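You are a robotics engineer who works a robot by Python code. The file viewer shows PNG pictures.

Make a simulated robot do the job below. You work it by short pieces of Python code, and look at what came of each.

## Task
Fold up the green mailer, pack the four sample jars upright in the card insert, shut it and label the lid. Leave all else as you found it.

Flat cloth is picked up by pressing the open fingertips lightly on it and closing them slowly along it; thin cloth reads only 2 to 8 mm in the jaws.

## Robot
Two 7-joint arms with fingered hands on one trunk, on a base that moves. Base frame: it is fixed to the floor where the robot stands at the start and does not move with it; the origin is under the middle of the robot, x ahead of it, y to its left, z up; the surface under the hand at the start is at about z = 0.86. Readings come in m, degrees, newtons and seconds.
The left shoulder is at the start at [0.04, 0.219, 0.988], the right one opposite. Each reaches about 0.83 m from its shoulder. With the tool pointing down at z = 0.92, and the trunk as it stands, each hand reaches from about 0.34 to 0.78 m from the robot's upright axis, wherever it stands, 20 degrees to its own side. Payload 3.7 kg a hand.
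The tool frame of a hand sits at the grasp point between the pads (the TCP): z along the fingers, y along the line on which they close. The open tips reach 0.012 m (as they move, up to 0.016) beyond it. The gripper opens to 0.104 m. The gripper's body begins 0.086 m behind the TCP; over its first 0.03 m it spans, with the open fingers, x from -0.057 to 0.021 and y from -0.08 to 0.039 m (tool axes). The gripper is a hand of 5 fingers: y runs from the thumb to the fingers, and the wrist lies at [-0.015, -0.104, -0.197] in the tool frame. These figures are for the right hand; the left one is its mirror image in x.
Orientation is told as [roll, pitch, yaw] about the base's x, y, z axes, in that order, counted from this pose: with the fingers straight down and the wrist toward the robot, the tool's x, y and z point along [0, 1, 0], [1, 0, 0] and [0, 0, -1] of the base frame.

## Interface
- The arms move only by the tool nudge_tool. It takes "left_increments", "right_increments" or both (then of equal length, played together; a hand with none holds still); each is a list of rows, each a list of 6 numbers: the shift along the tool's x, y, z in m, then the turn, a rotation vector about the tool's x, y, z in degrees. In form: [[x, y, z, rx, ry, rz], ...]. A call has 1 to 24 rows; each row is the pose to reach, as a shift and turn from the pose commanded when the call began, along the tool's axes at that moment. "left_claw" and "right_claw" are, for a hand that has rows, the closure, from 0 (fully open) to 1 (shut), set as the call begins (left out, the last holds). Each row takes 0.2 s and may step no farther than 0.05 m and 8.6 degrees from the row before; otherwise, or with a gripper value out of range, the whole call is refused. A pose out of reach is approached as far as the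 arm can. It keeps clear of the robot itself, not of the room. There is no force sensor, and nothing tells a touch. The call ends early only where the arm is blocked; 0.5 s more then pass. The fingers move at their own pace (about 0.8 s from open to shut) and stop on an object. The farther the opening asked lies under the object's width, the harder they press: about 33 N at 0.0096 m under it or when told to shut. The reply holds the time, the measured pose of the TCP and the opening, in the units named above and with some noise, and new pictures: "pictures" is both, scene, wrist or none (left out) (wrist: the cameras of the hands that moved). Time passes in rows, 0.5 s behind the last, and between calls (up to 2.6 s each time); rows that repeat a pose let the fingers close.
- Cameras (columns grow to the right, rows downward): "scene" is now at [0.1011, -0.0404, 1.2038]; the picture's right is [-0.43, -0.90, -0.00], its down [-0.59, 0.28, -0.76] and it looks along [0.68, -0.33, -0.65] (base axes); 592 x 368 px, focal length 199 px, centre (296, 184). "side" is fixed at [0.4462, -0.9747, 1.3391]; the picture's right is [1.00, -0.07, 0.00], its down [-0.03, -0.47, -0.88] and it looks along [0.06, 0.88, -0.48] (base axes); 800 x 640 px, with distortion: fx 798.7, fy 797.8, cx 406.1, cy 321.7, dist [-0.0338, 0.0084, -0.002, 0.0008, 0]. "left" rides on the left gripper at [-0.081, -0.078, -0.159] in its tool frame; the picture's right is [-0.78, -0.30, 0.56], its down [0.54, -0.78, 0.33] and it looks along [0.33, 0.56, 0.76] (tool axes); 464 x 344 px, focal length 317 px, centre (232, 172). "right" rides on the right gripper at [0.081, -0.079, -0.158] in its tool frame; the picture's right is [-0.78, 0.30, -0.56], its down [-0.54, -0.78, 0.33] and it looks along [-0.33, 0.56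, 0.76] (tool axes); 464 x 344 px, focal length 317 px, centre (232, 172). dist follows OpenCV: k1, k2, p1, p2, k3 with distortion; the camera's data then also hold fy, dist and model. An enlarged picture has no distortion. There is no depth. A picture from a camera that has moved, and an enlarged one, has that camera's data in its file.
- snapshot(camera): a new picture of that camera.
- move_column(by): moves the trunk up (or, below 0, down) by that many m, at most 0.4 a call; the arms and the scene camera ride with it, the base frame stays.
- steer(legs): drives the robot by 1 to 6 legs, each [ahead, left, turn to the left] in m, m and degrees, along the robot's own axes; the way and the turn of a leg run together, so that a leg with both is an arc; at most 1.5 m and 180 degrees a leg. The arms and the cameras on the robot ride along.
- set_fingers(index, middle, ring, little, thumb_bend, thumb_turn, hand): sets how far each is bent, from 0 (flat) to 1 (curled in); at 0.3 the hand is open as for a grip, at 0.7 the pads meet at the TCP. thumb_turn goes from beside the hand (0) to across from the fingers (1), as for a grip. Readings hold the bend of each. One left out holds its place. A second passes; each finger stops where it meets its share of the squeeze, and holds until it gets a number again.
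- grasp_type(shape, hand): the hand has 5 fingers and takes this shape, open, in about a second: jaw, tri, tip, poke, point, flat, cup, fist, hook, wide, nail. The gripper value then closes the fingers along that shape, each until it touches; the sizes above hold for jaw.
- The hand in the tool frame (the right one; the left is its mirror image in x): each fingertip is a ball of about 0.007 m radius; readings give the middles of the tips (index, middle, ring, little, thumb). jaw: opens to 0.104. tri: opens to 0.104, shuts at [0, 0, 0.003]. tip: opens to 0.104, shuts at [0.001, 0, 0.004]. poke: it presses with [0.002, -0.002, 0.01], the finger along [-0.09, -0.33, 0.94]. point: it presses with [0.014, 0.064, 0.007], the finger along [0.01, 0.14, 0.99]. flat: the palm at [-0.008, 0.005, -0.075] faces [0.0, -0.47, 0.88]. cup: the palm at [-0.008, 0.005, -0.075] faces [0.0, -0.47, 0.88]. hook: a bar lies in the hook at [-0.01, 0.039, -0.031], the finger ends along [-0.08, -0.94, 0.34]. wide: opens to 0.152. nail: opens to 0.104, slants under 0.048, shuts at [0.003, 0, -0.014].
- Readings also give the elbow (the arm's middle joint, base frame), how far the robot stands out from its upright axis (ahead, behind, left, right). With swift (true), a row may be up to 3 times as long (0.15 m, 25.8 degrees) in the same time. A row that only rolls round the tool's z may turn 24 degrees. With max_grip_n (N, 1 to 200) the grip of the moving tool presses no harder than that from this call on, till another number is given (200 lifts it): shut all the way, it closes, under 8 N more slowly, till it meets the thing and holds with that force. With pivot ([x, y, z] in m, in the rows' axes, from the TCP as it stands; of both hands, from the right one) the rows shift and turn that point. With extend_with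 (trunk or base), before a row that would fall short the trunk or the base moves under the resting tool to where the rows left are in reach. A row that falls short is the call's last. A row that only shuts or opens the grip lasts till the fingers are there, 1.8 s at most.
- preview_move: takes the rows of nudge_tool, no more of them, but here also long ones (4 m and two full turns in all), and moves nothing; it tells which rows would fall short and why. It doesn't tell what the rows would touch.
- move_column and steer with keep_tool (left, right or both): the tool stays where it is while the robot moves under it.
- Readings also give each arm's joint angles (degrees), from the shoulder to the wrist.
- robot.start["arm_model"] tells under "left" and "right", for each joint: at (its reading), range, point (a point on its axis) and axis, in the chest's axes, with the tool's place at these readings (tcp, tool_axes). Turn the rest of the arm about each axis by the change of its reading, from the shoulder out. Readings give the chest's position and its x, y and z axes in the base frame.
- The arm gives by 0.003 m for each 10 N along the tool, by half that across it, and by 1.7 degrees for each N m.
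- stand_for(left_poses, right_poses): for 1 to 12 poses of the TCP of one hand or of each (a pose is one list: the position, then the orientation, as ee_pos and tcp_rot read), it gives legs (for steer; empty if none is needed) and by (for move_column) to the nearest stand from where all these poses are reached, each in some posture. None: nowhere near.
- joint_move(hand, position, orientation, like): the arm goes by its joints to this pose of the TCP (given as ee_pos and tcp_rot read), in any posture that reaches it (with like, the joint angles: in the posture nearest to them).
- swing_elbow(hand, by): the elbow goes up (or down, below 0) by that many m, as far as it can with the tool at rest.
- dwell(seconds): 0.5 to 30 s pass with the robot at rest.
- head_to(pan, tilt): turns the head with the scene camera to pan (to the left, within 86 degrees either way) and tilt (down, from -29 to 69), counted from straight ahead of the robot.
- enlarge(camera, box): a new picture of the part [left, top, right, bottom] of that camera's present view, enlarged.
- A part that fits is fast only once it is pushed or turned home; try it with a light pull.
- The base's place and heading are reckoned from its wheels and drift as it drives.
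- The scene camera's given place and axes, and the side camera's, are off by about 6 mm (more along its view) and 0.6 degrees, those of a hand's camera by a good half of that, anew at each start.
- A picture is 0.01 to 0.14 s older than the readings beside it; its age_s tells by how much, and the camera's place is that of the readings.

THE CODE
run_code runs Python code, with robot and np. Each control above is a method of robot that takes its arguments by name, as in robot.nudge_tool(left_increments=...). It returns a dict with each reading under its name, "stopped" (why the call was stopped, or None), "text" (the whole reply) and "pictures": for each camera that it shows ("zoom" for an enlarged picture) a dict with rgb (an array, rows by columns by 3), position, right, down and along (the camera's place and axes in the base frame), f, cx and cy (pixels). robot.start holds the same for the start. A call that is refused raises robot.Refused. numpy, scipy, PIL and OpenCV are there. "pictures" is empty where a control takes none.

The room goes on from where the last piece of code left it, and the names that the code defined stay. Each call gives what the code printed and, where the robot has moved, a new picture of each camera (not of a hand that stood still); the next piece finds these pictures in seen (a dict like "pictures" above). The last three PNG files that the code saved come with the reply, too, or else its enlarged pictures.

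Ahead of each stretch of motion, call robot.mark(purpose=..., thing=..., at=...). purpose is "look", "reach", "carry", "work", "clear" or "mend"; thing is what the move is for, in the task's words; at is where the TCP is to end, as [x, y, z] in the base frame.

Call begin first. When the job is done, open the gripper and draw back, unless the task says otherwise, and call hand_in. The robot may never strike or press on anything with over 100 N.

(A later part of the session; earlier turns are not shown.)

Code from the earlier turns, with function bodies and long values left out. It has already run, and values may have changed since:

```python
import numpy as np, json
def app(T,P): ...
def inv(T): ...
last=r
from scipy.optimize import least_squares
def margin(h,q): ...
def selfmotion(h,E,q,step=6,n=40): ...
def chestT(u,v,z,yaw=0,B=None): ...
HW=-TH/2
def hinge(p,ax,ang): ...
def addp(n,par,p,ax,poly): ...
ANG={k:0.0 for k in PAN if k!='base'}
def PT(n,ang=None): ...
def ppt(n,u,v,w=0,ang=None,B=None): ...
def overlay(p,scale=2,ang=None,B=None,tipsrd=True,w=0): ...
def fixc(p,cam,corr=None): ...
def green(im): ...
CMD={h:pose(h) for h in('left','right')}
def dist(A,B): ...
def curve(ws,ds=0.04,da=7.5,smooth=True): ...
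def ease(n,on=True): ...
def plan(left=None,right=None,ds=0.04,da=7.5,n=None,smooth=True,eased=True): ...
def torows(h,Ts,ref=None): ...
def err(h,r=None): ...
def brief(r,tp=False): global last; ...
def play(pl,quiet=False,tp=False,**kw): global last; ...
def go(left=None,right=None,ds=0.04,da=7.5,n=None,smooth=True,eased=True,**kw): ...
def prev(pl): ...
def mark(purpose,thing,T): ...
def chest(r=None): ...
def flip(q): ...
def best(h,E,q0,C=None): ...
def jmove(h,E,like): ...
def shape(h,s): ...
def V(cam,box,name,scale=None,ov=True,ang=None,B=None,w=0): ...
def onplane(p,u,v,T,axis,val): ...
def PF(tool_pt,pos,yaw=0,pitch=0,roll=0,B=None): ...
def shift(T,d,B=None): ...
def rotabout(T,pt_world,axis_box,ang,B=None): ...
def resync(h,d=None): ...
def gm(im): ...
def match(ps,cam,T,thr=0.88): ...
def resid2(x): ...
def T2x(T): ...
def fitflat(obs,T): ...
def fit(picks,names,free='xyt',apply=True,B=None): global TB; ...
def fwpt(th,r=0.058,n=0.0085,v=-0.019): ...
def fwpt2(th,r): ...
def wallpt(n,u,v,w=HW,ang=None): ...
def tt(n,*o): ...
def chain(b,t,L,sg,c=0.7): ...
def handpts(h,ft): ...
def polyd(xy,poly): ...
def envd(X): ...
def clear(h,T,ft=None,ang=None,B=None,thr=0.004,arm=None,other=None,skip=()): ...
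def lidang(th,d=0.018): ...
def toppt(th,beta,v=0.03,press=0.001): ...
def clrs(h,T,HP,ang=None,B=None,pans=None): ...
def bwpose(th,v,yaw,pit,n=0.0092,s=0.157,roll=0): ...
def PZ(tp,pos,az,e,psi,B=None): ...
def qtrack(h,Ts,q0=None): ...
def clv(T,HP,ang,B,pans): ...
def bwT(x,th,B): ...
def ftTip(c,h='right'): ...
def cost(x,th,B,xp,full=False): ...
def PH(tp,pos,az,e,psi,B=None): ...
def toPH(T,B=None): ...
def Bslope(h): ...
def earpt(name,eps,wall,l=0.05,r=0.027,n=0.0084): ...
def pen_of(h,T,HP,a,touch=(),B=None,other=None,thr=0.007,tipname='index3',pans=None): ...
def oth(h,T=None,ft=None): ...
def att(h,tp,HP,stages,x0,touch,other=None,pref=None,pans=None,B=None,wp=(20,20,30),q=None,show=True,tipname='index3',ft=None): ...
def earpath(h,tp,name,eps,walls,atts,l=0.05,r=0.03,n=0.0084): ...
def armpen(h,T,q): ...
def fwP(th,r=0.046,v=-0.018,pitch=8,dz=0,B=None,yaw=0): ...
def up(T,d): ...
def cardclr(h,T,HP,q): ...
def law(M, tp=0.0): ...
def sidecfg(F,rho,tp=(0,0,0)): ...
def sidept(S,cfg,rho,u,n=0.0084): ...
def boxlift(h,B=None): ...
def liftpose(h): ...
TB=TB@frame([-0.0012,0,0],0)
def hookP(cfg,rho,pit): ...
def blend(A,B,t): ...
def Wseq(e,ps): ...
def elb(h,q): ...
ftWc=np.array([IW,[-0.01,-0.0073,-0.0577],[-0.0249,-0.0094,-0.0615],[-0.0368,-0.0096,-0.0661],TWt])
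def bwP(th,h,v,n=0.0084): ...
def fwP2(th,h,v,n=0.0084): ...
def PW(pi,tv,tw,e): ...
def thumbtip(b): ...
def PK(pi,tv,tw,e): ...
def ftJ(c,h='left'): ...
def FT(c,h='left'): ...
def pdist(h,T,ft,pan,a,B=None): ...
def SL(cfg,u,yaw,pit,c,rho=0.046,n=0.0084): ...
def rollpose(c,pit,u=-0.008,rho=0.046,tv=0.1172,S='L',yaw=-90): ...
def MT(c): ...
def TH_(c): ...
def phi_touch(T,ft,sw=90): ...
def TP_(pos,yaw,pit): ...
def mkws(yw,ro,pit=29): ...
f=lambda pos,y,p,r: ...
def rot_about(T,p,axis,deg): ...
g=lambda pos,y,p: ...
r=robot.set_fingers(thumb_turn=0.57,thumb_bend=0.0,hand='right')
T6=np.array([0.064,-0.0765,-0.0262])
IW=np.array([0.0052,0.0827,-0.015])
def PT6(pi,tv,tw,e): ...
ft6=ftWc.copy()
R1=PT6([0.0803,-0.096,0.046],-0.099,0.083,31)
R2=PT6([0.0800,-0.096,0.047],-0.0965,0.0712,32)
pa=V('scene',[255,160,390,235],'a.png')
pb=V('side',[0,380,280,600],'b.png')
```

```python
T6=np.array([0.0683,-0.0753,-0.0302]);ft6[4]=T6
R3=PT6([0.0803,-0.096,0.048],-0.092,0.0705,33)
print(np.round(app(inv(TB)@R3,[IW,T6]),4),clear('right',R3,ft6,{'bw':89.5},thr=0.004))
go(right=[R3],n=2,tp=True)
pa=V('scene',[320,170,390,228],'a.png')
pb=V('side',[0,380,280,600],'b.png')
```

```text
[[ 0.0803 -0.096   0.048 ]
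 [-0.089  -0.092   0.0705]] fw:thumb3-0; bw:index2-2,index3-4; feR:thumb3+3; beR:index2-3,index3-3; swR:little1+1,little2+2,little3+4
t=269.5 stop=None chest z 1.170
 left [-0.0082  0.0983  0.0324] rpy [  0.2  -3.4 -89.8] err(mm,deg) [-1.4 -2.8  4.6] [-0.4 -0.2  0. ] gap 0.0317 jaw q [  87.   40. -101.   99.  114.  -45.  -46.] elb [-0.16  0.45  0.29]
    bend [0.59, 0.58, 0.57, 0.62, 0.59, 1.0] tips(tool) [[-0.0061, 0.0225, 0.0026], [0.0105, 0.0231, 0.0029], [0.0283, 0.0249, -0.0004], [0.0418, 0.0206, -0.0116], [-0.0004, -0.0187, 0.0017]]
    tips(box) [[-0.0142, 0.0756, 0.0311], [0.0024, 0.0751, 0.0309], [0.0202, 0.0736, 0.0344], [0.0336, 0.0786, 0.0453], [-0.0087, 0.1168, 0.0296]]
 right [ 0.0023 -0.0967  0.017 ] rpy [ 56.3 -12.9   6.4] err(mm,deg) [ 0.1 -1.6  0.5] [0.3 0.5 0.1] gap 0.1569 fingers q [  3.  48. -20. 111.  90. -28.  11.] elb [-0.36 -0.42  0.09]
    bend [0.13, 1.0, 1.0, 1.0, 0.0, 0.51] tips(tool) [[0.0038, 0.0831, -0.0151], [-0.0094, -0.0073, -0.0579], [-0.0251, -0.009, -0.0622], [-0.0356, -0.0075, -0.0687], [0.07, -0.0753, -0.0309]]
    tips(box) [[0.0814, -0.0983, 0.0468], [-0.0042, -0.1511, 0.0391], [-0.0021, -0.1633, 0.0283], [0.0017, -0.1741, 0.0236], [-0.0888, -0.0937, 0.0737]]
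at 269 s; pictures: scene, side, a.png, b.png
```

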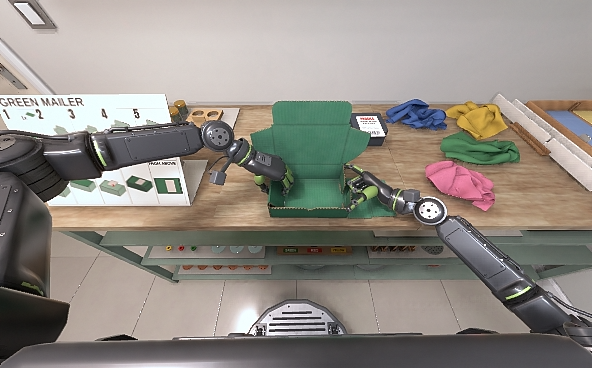

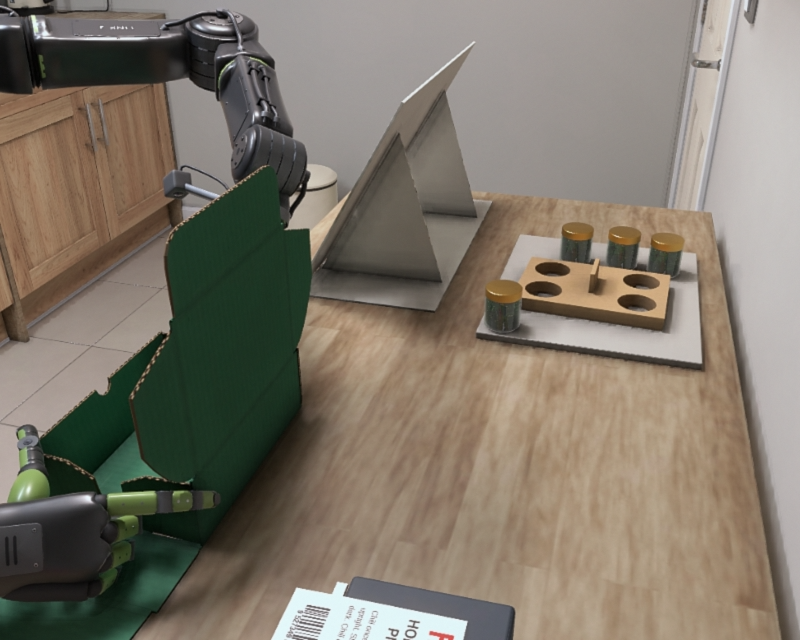

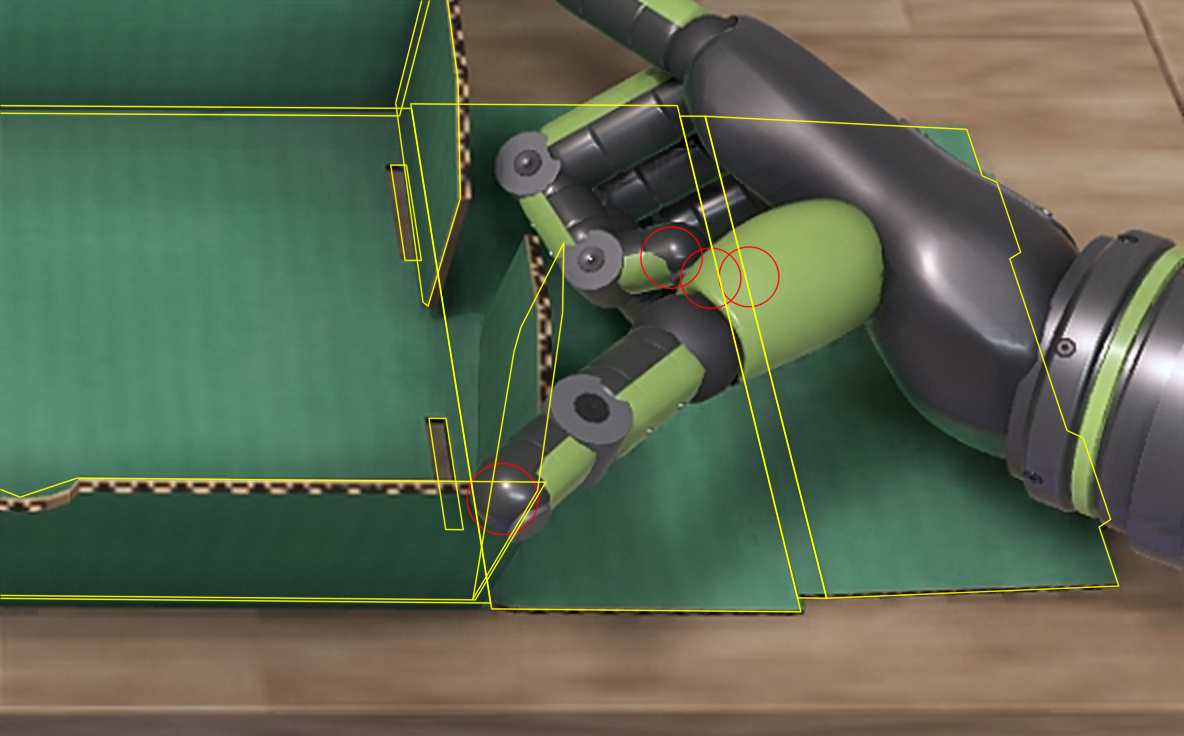

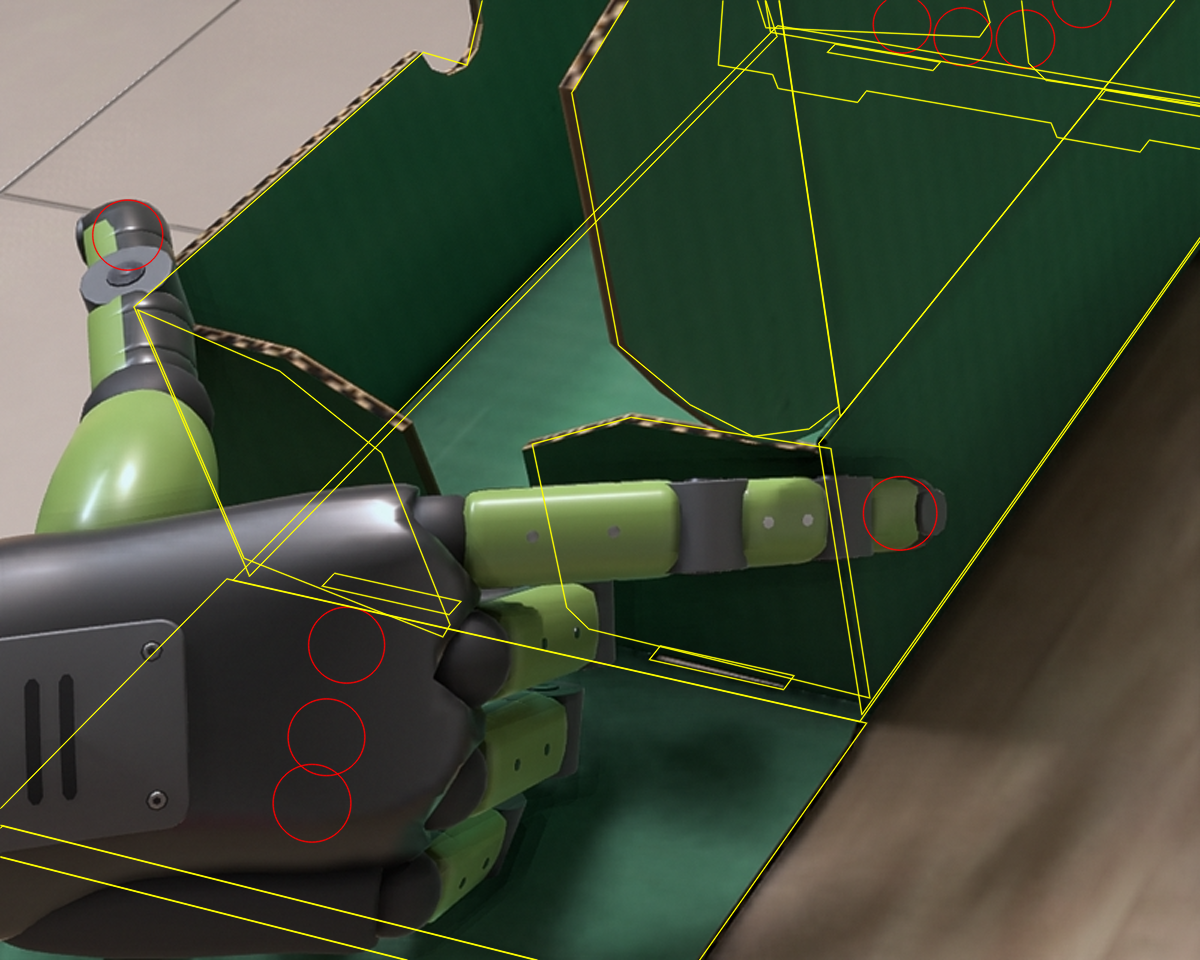

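```python
Lr,ph,p=rollpose(0.65,6,u=-0.007,tv=0.1172);print(ph,p)
R3b=PT6([0.0806,-0.096,0.048],-0.092,0.0688,33)
R4=shift(R3b,[0.005,0,0])
pl={'left':[blend(CMD['left'],Lr,0.6),Lr,Lr,Lr,Lr],'right':[R3b,R3b,blend(R3b,R4,0.35),blend(R3b,R4,0.75),R4]}
mark('mend','front wall of the mailer',R4)
play(pl,left_claw=0.65,tp=True)
ANG.update(stL=62,iwL=80,fw=86,bw=85,feR=84)
pa=V('scene',[255,160,390,235],'a.png')
pb=V('side',[0,380,280,600],'b.png')
```

```text
140.24890276285146 [-0.007   0.0661  0.0395]
t=271.0 stop=None chest z 1.171
 left [-0.0079  0.0917  0.0427] rpy [  0.1  -6.1 -89.8] err(mm,deg) [-0.9  0.2  2.3] [-0.1 -0.1  0.2] gap 0.0374 jaw q [ 86.  41. -99. 100. 116. -44. -47.] elb [-0.16  0.45  0.29]
    bend [0.57, 0.56, 0.57, 0.6, 0.55, 1.0] tips(tool) [[-0.0065, 0.0246, 0.0035], [0.0109, 0.0244, 0.0026], [0.0283, 0.0249, -0.0004], [0.042, 0.022, -0.0126], [-0.0004, -0.025, 0.0023]]
    tips(box) [[-0.0143, 0.0668, 0.0418], [0.0031, 0.0672, 0.0427], [0.0205, 0.0671, 0.0458], [0.0342, 0.0713, 0.0576], [-0.0084, 0.1163, 0.0378]]
 right [ 0.007  -0.0944  0.017 ] rpy [ 56.4 -13.1   6.6] err(mm,deg) [-0.8  0.7  1.3] [0.4 0.9 0.3] gap 0.1571 fingers q [  4.  47. -21. 110.  90. -29.  10.] elb [-0.36 -0.41  0.09]
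    bend [0.14, 1.0, 1.0, 1.0, 0.0, 0.54] tips(tool) [[0.0038, 0.0831, -0.0151], [-0.0094, -0.0073, -0.0579], [-0.0251, -0.009, -0.0622], [-0.0356, -0.0075, -0.0687], [0.0702, -0.075, -0.0318]]
    tips(box) [[0.086, -0.0958, 0.0471], [0.0006, -0.149, 0.0389], [0.0028, -0.1611, 0.0281], [0.0067, -0.1719, 0.0234], [-0.0841, -0.0925, 0.0741]]
at 271 s; pictures: scene, right, left, side, a.png, b.png
```

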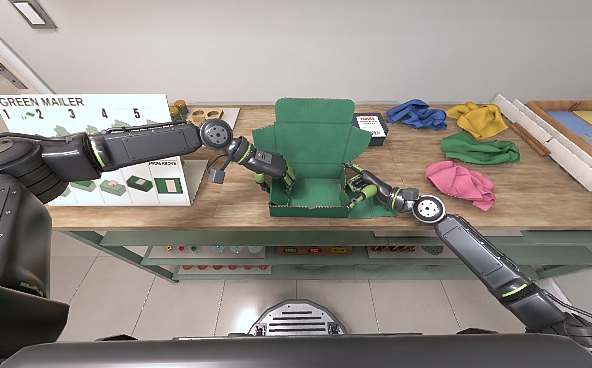

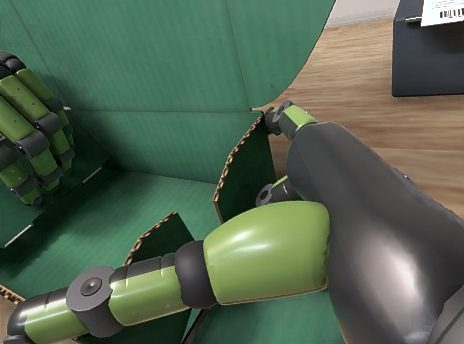

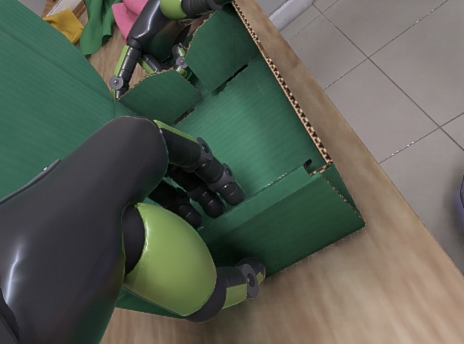

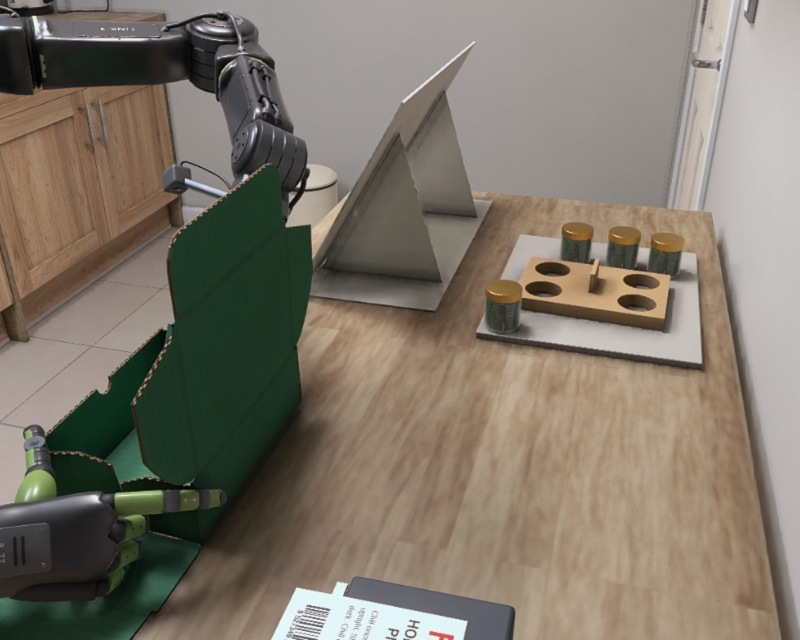

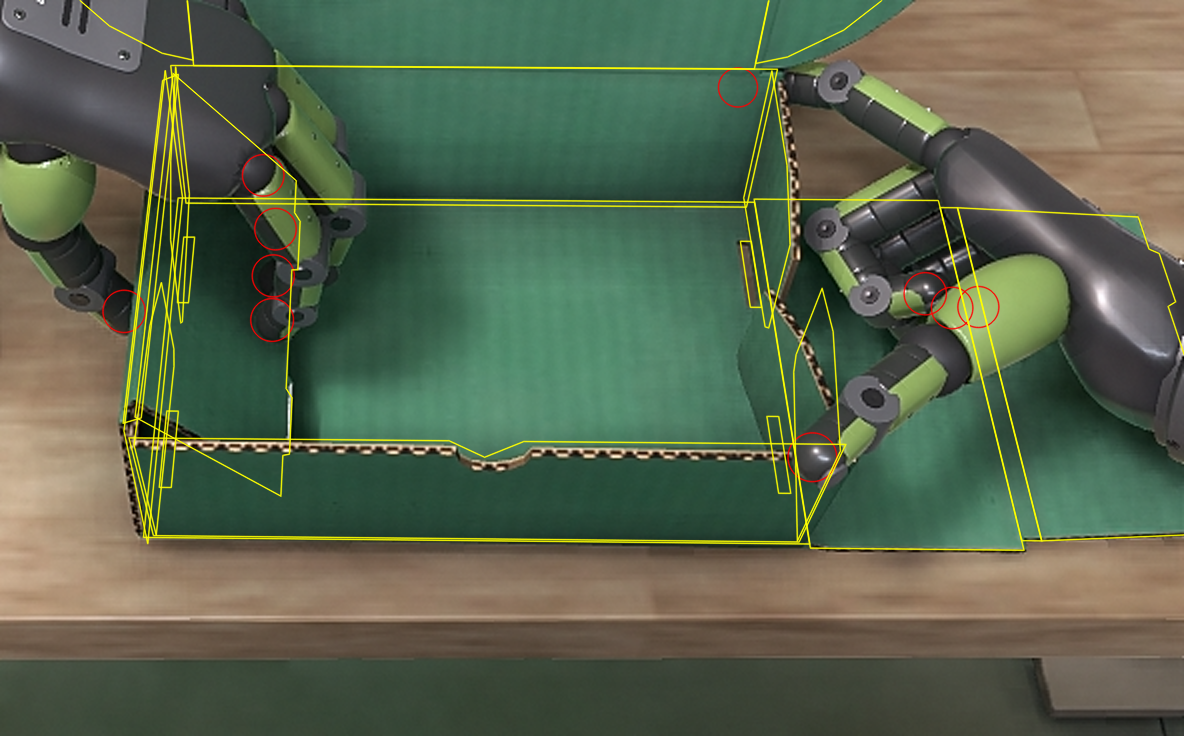

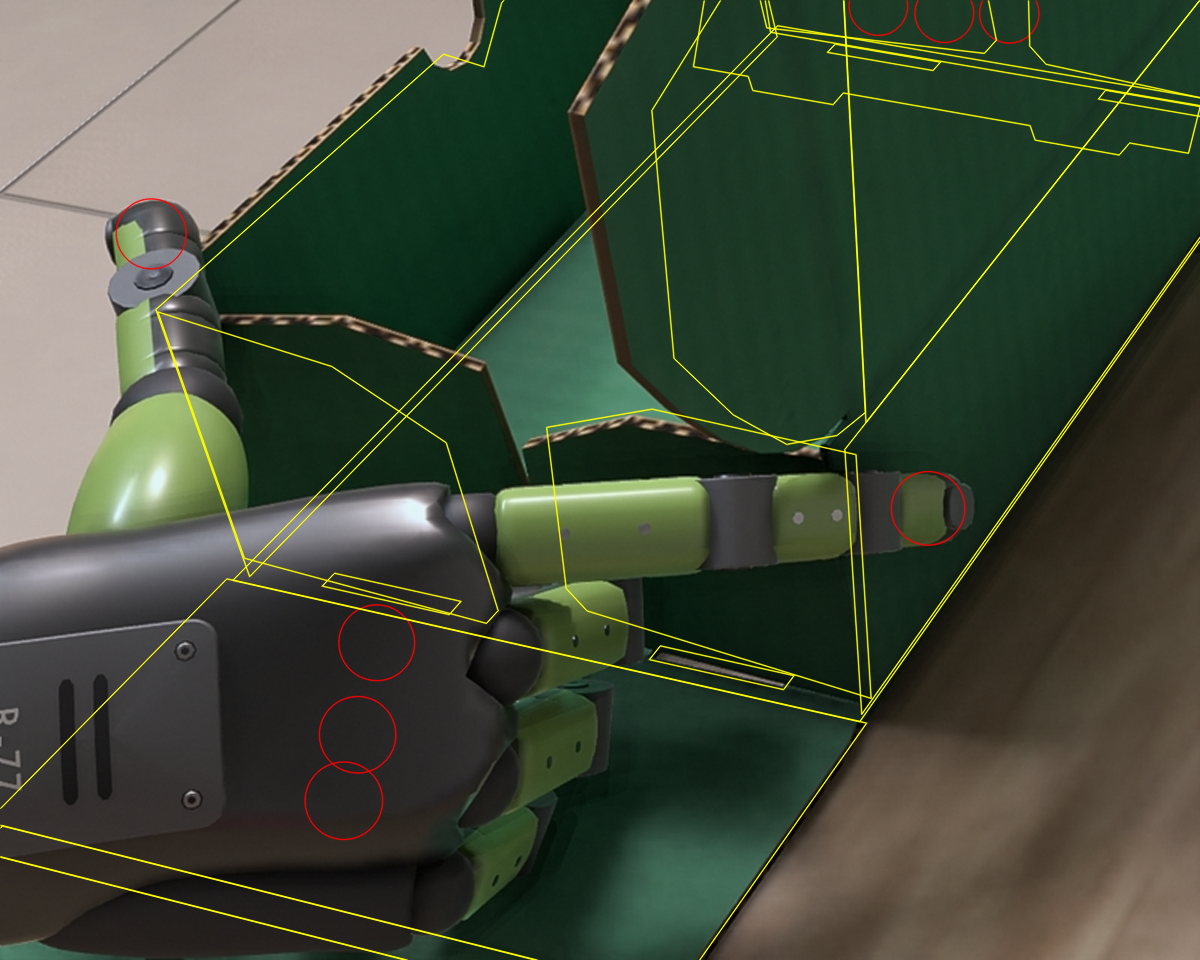

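```python
pc=V('scene',[262,190,310,228],'c.png',ov=False)
pd=V('side',[130,300,340,480],'b.png',ov=False)
T_,a_=fit([(pa,129,442,'fw',-0.1397,0.1055,HW),(pa,456,451,'fw',-0.1397,0.011,HW),(pa,531,452,'fw',-0.1397,-0.011,HW),(pb,421,47,'fw',-0.1397,-0.011,HW),(pb,578,114,'lfR',0.2523,-0.1561,HW),(pb,860,723,'swR',0.0732,-0.1081,0),(pa,1024,550,'swR',-0.0732,-0.1768,0),(pa,746,242,'base',0.053,-0.1025,0),(pa,140,537,'swL',-0.0732,0.1081,HW),(pb,483,363,'feR',-0.1217,-0.1726,HW),(pa,769,291,'feR',-0.1217,-0.1726,HW)],['fw','bw','feR','swR'],free='xyzrt',apply=False)
```

```text
base {'x': np.float64(-0.0004), 'y': np.float64(-0.0002), 'z': np.float64(0.0026), 'r': np.float64(1.2141), 't': np.float64(-0.0794)} in TW [-0.0558 -0.048  -1.6789] {'fw': 83.5, 'bw': 88.6, 'feR': 102.2, 'swR': 1.5} res mm [ 0.   0.2 -0.6 -0.4 -0.4 -0.2 -0.6 -0.1 -0.   0.1  0.5 -0.3  0.2  0.2  0.1 -0.3  0.5 -0.2 -0.5  0.6 -0.5  0.3]
at 271 s; pictures: c.png, b.png
```

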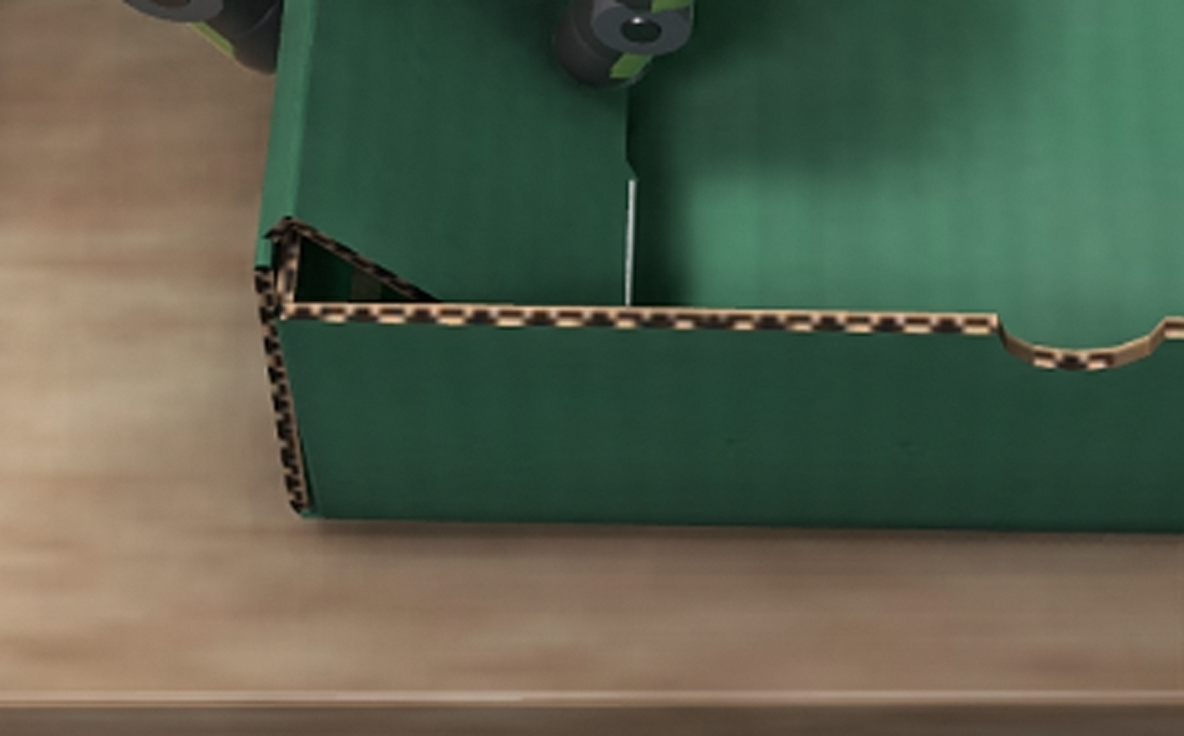

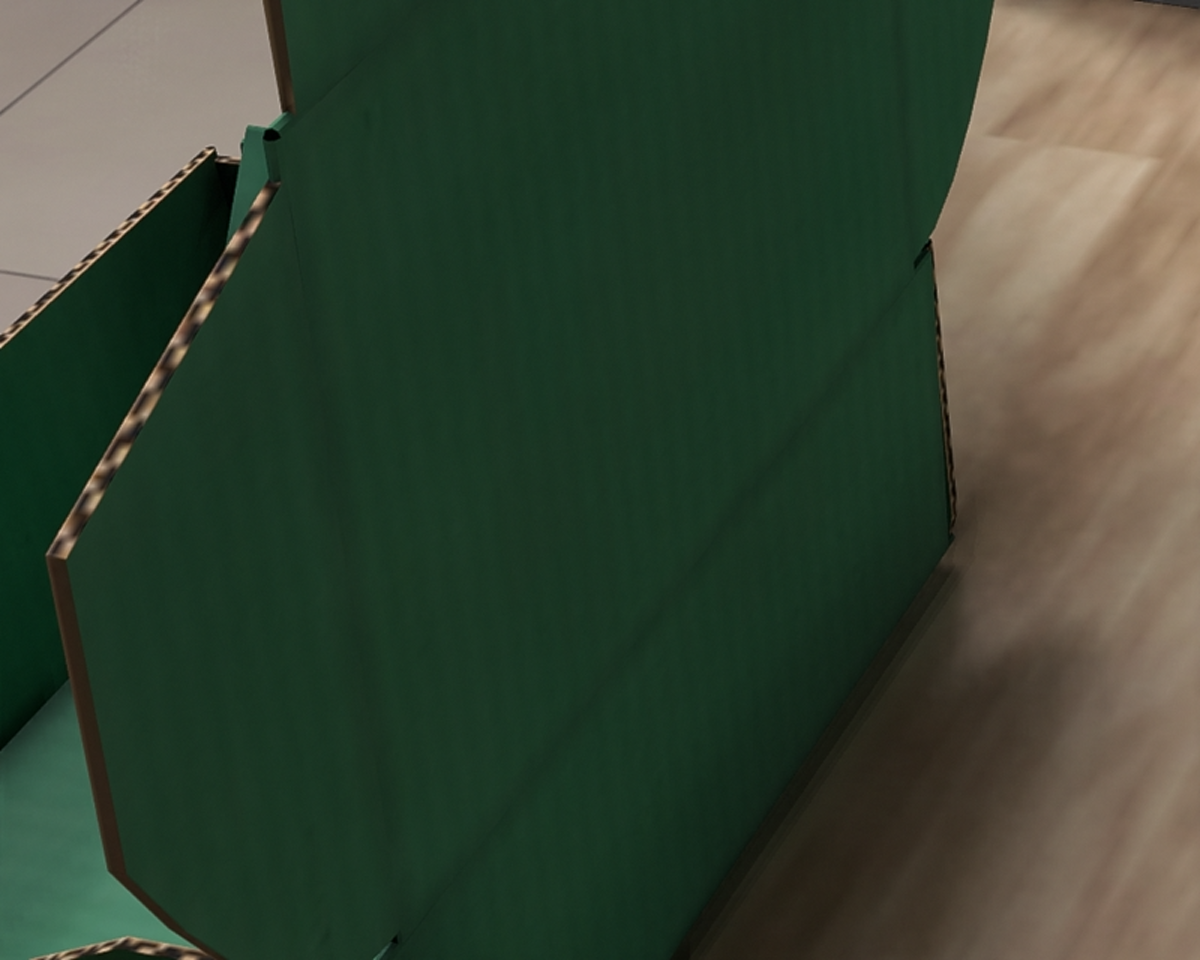

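```python
import inspect
brief(last,True)
p1=V('scene',[255,160,390,235],'a.png',ov=False)
p2=V('side',[0,380,280,600],'b.png',ov=False)
p3=V('left',[0,0,464,344],'c.png',ov=False)
```

```text
t=271.0 stop=None chest z 1.171
 left [-0.0079  0.0917  0.0427] rpy [  0.1  -6.1 -89.8] err(mm,deg) [-0.9  0.2  2.3] [-0.1 -0.1  0.2] gap 0.0374 jaw q [ 86.  41. -99. 100. 116. -44. -47.] elb [-0.16  0.45  0.29]
    bend [0.57, 0.56, 0.57, 0.6, 0.55, 1.0] tips(tool) [[-0.0065, 0.0246, 0.0035], [0.0109, 0.0244, 0.0026], [0.0283, 0.0249, -0.0004], [0.042, 0.022, -0.0126], [-0.0004, -0.025, 0.0023]]
    tips(box) [[-0.0143, 0.0668, 0.0418], [0.0031, 0.0672, 0.0427], [0.0205, 0.0671, 0.0458], [0.0342, 0.0713, 0.0576], [-0.0084, 0.1163, 0.0378]]
 right [ 0.007  -0.0944  0.017 ] rpy [ 56.4 -13.1   6.6] err(mm,deg) [-0.8  0.7  1.3] [0.4 0.9 0.3] gap 0.1571 fingers q [  4.  47. -21. 110.  90. -29.  10.] elb [-0.36 -0.41  0.09]
    bend [0.14, 1.0, 1.0, 1.0, 0.0, 0.54] tips(tool) [[0.0038, 0.0831, -0.0151], [-0.0094, -0.0073, -0.0579], [-0.0251, -0.009, -0.0622], [-0.0356, -0.0075, -0.0687], [0.0702, -0.075, -0.0318]]
    tips(box) [[0.086, -0.0958, 0.0471], [0.0006, -0.149, 0.0389], [0.0028, -0.1611, 0.0281], [0.0067, -0.1719, 0.0234], [-0.0841, -0.0925, 0.0741]]
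at 271 s; pictures: a.png, b.png, c.png
```

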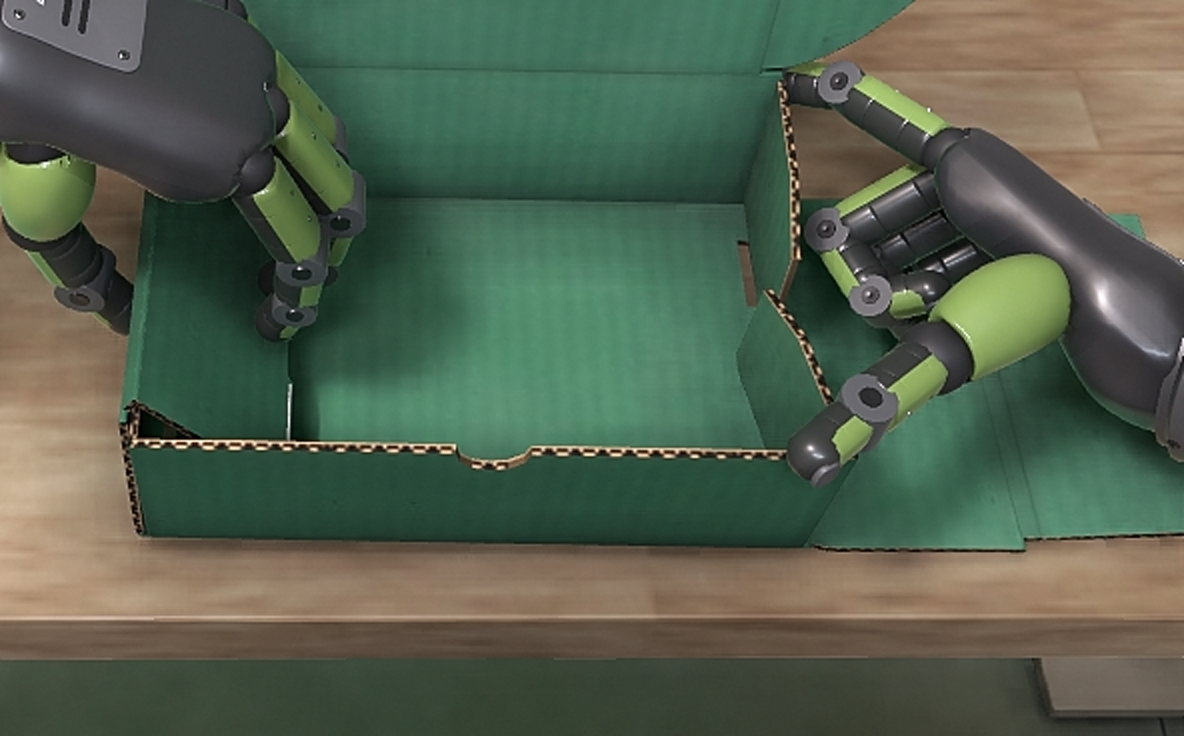

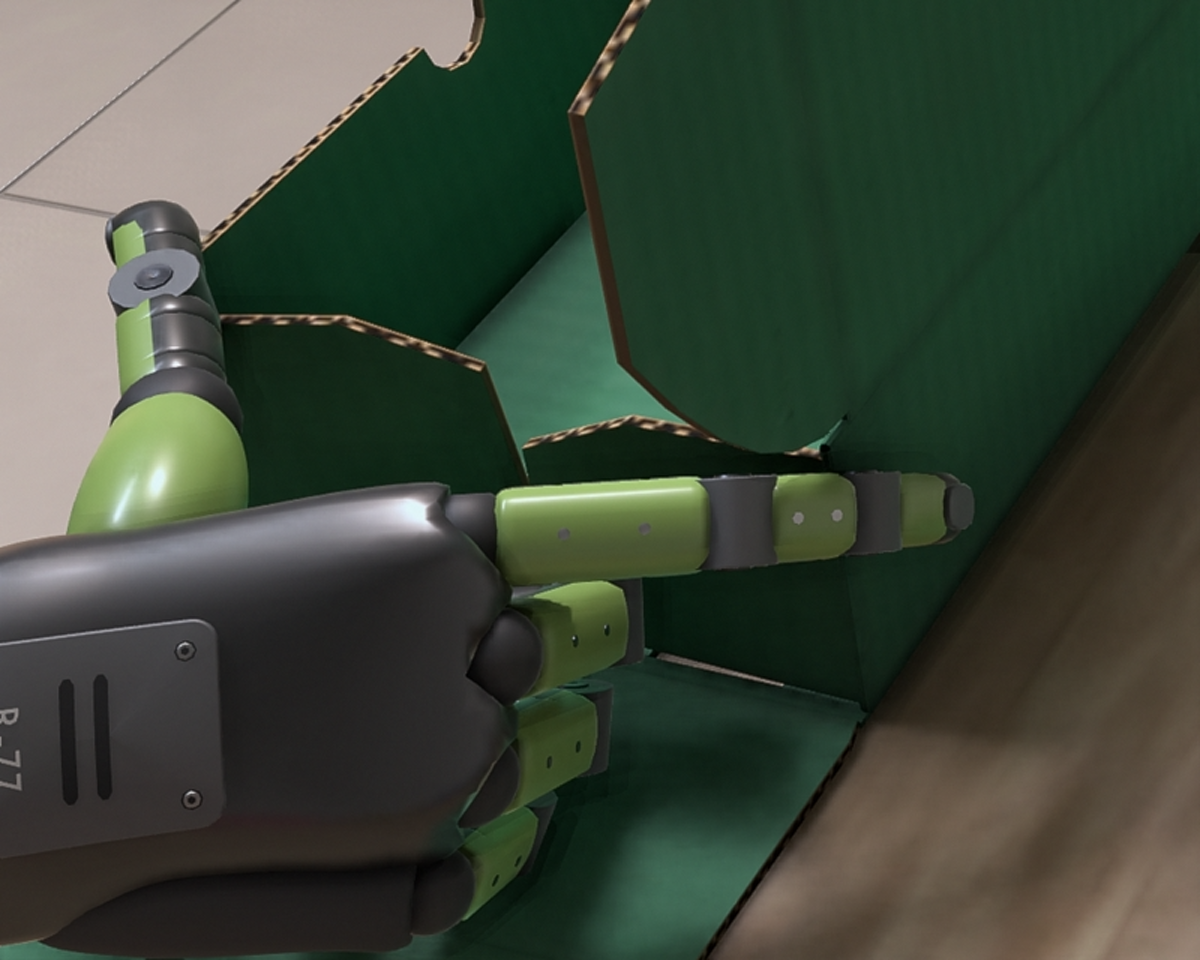

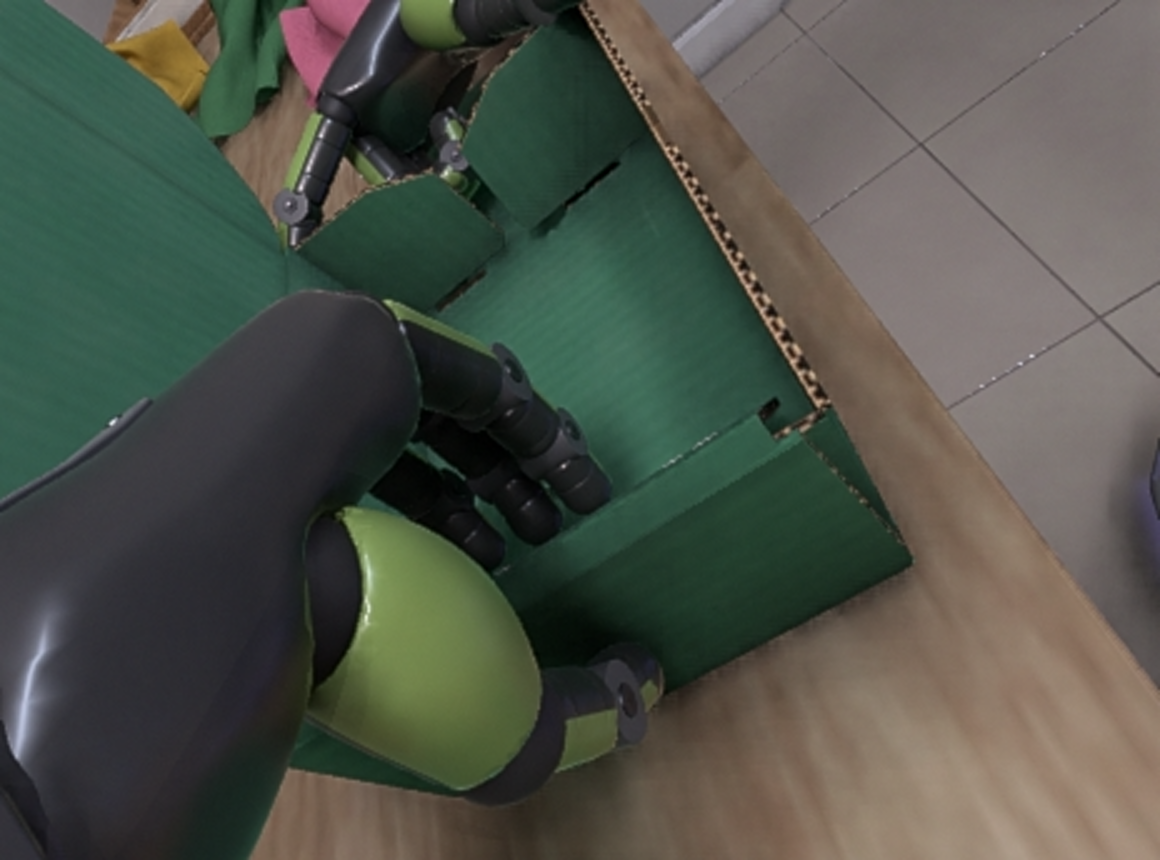

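```python
R5=shift(CMD['right'],[0.005,0,-0.0005]);L5=shift(CMD['left'],[0,0,-0.003])
print(np.round(T2x(inv(TB)@R5),4),np.round(T2x(inv(TB)@CMD['right']),4))
mark('work','mailer front wall',R5)
go(left=[L5],right=[R5],n=3,tp=True)
p1=V('scene',[255,160,390,235],'a.png',ov=True)
p2=V('side',[0,380,280,600],'b.png',ov=True)
p3=V('left',[200,60,400,260],'c.png',ov=True)
```

```text
[  0.0128  -0.0952 115.9907] [  0.0078  -0.0952 115.9907]
t=272.2 stop=None chest z 1.171
 left [-0.0078  0.0928  0.0374] rpy [  0.1  -6.  -89.8] err(mm,deg) [-0.8  1.3  0. ] [ 0.  -0.1  0.2] gap 0.0347 jaw q [  86.   41. -100.  100.  115.  -44.  -48.] elb [-0.16  0.45  0.28]
    bend [0.56, 0.56, 0.57, 0.6, 0.57, 1.0] tips(tool) [[-0.0065, 0.0246, 0.0035], [0.0109, 0.0244, 0.0026], [0.0283, 0.0249, -0.0004], [0.042, 0.022, -0.0126], [-0.0014, -0.0201, 0.0021]]
    tips(box) [[-0.0142, 0.0679, 0.0365], [0.0032, 0.0683, 0.0374], [0.0206, 0.0682, 0.0404], [0.0343, 0.0724, 0.0523], [-0.0092, 0.1126, 0.0332]]
 right [ 0.0146 -0.0961  0.0163] rpy [ 56.2 -13.2   6.6] err(mm,deg) [ 1.7 -1.   1.1] [0.2 0.8 0.3] gap 0.1568 fingers q [  5.  46. -21. 108.  90. -29.  10.] elb [-0.36 -0.41  0.09]
    bend [0.14, 1.0, 1.0, 1.0, 0.0, 0.53] tips(tool) [[0.0037, 0.0833, -0.014], [-0.0094, -0.0073, -0.0579], [-0.0251, -0.009, -0.0622], [-0.0356, -0.0075, -0.0687], [0.0701, -0.0751, -0.0309]]
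    tips(box) [[0.0937, -0.0966, 0.0459], [0.0081, -0.1506, 0.0384], [0.0103, -0.1627, 0.0276], [0.0142, -0.1736, 0.023], [-0.0767, -0.0933, 0.0726]]
at 272 s; pictures: scene, right, left, side, a.png, b.png, c.png
```

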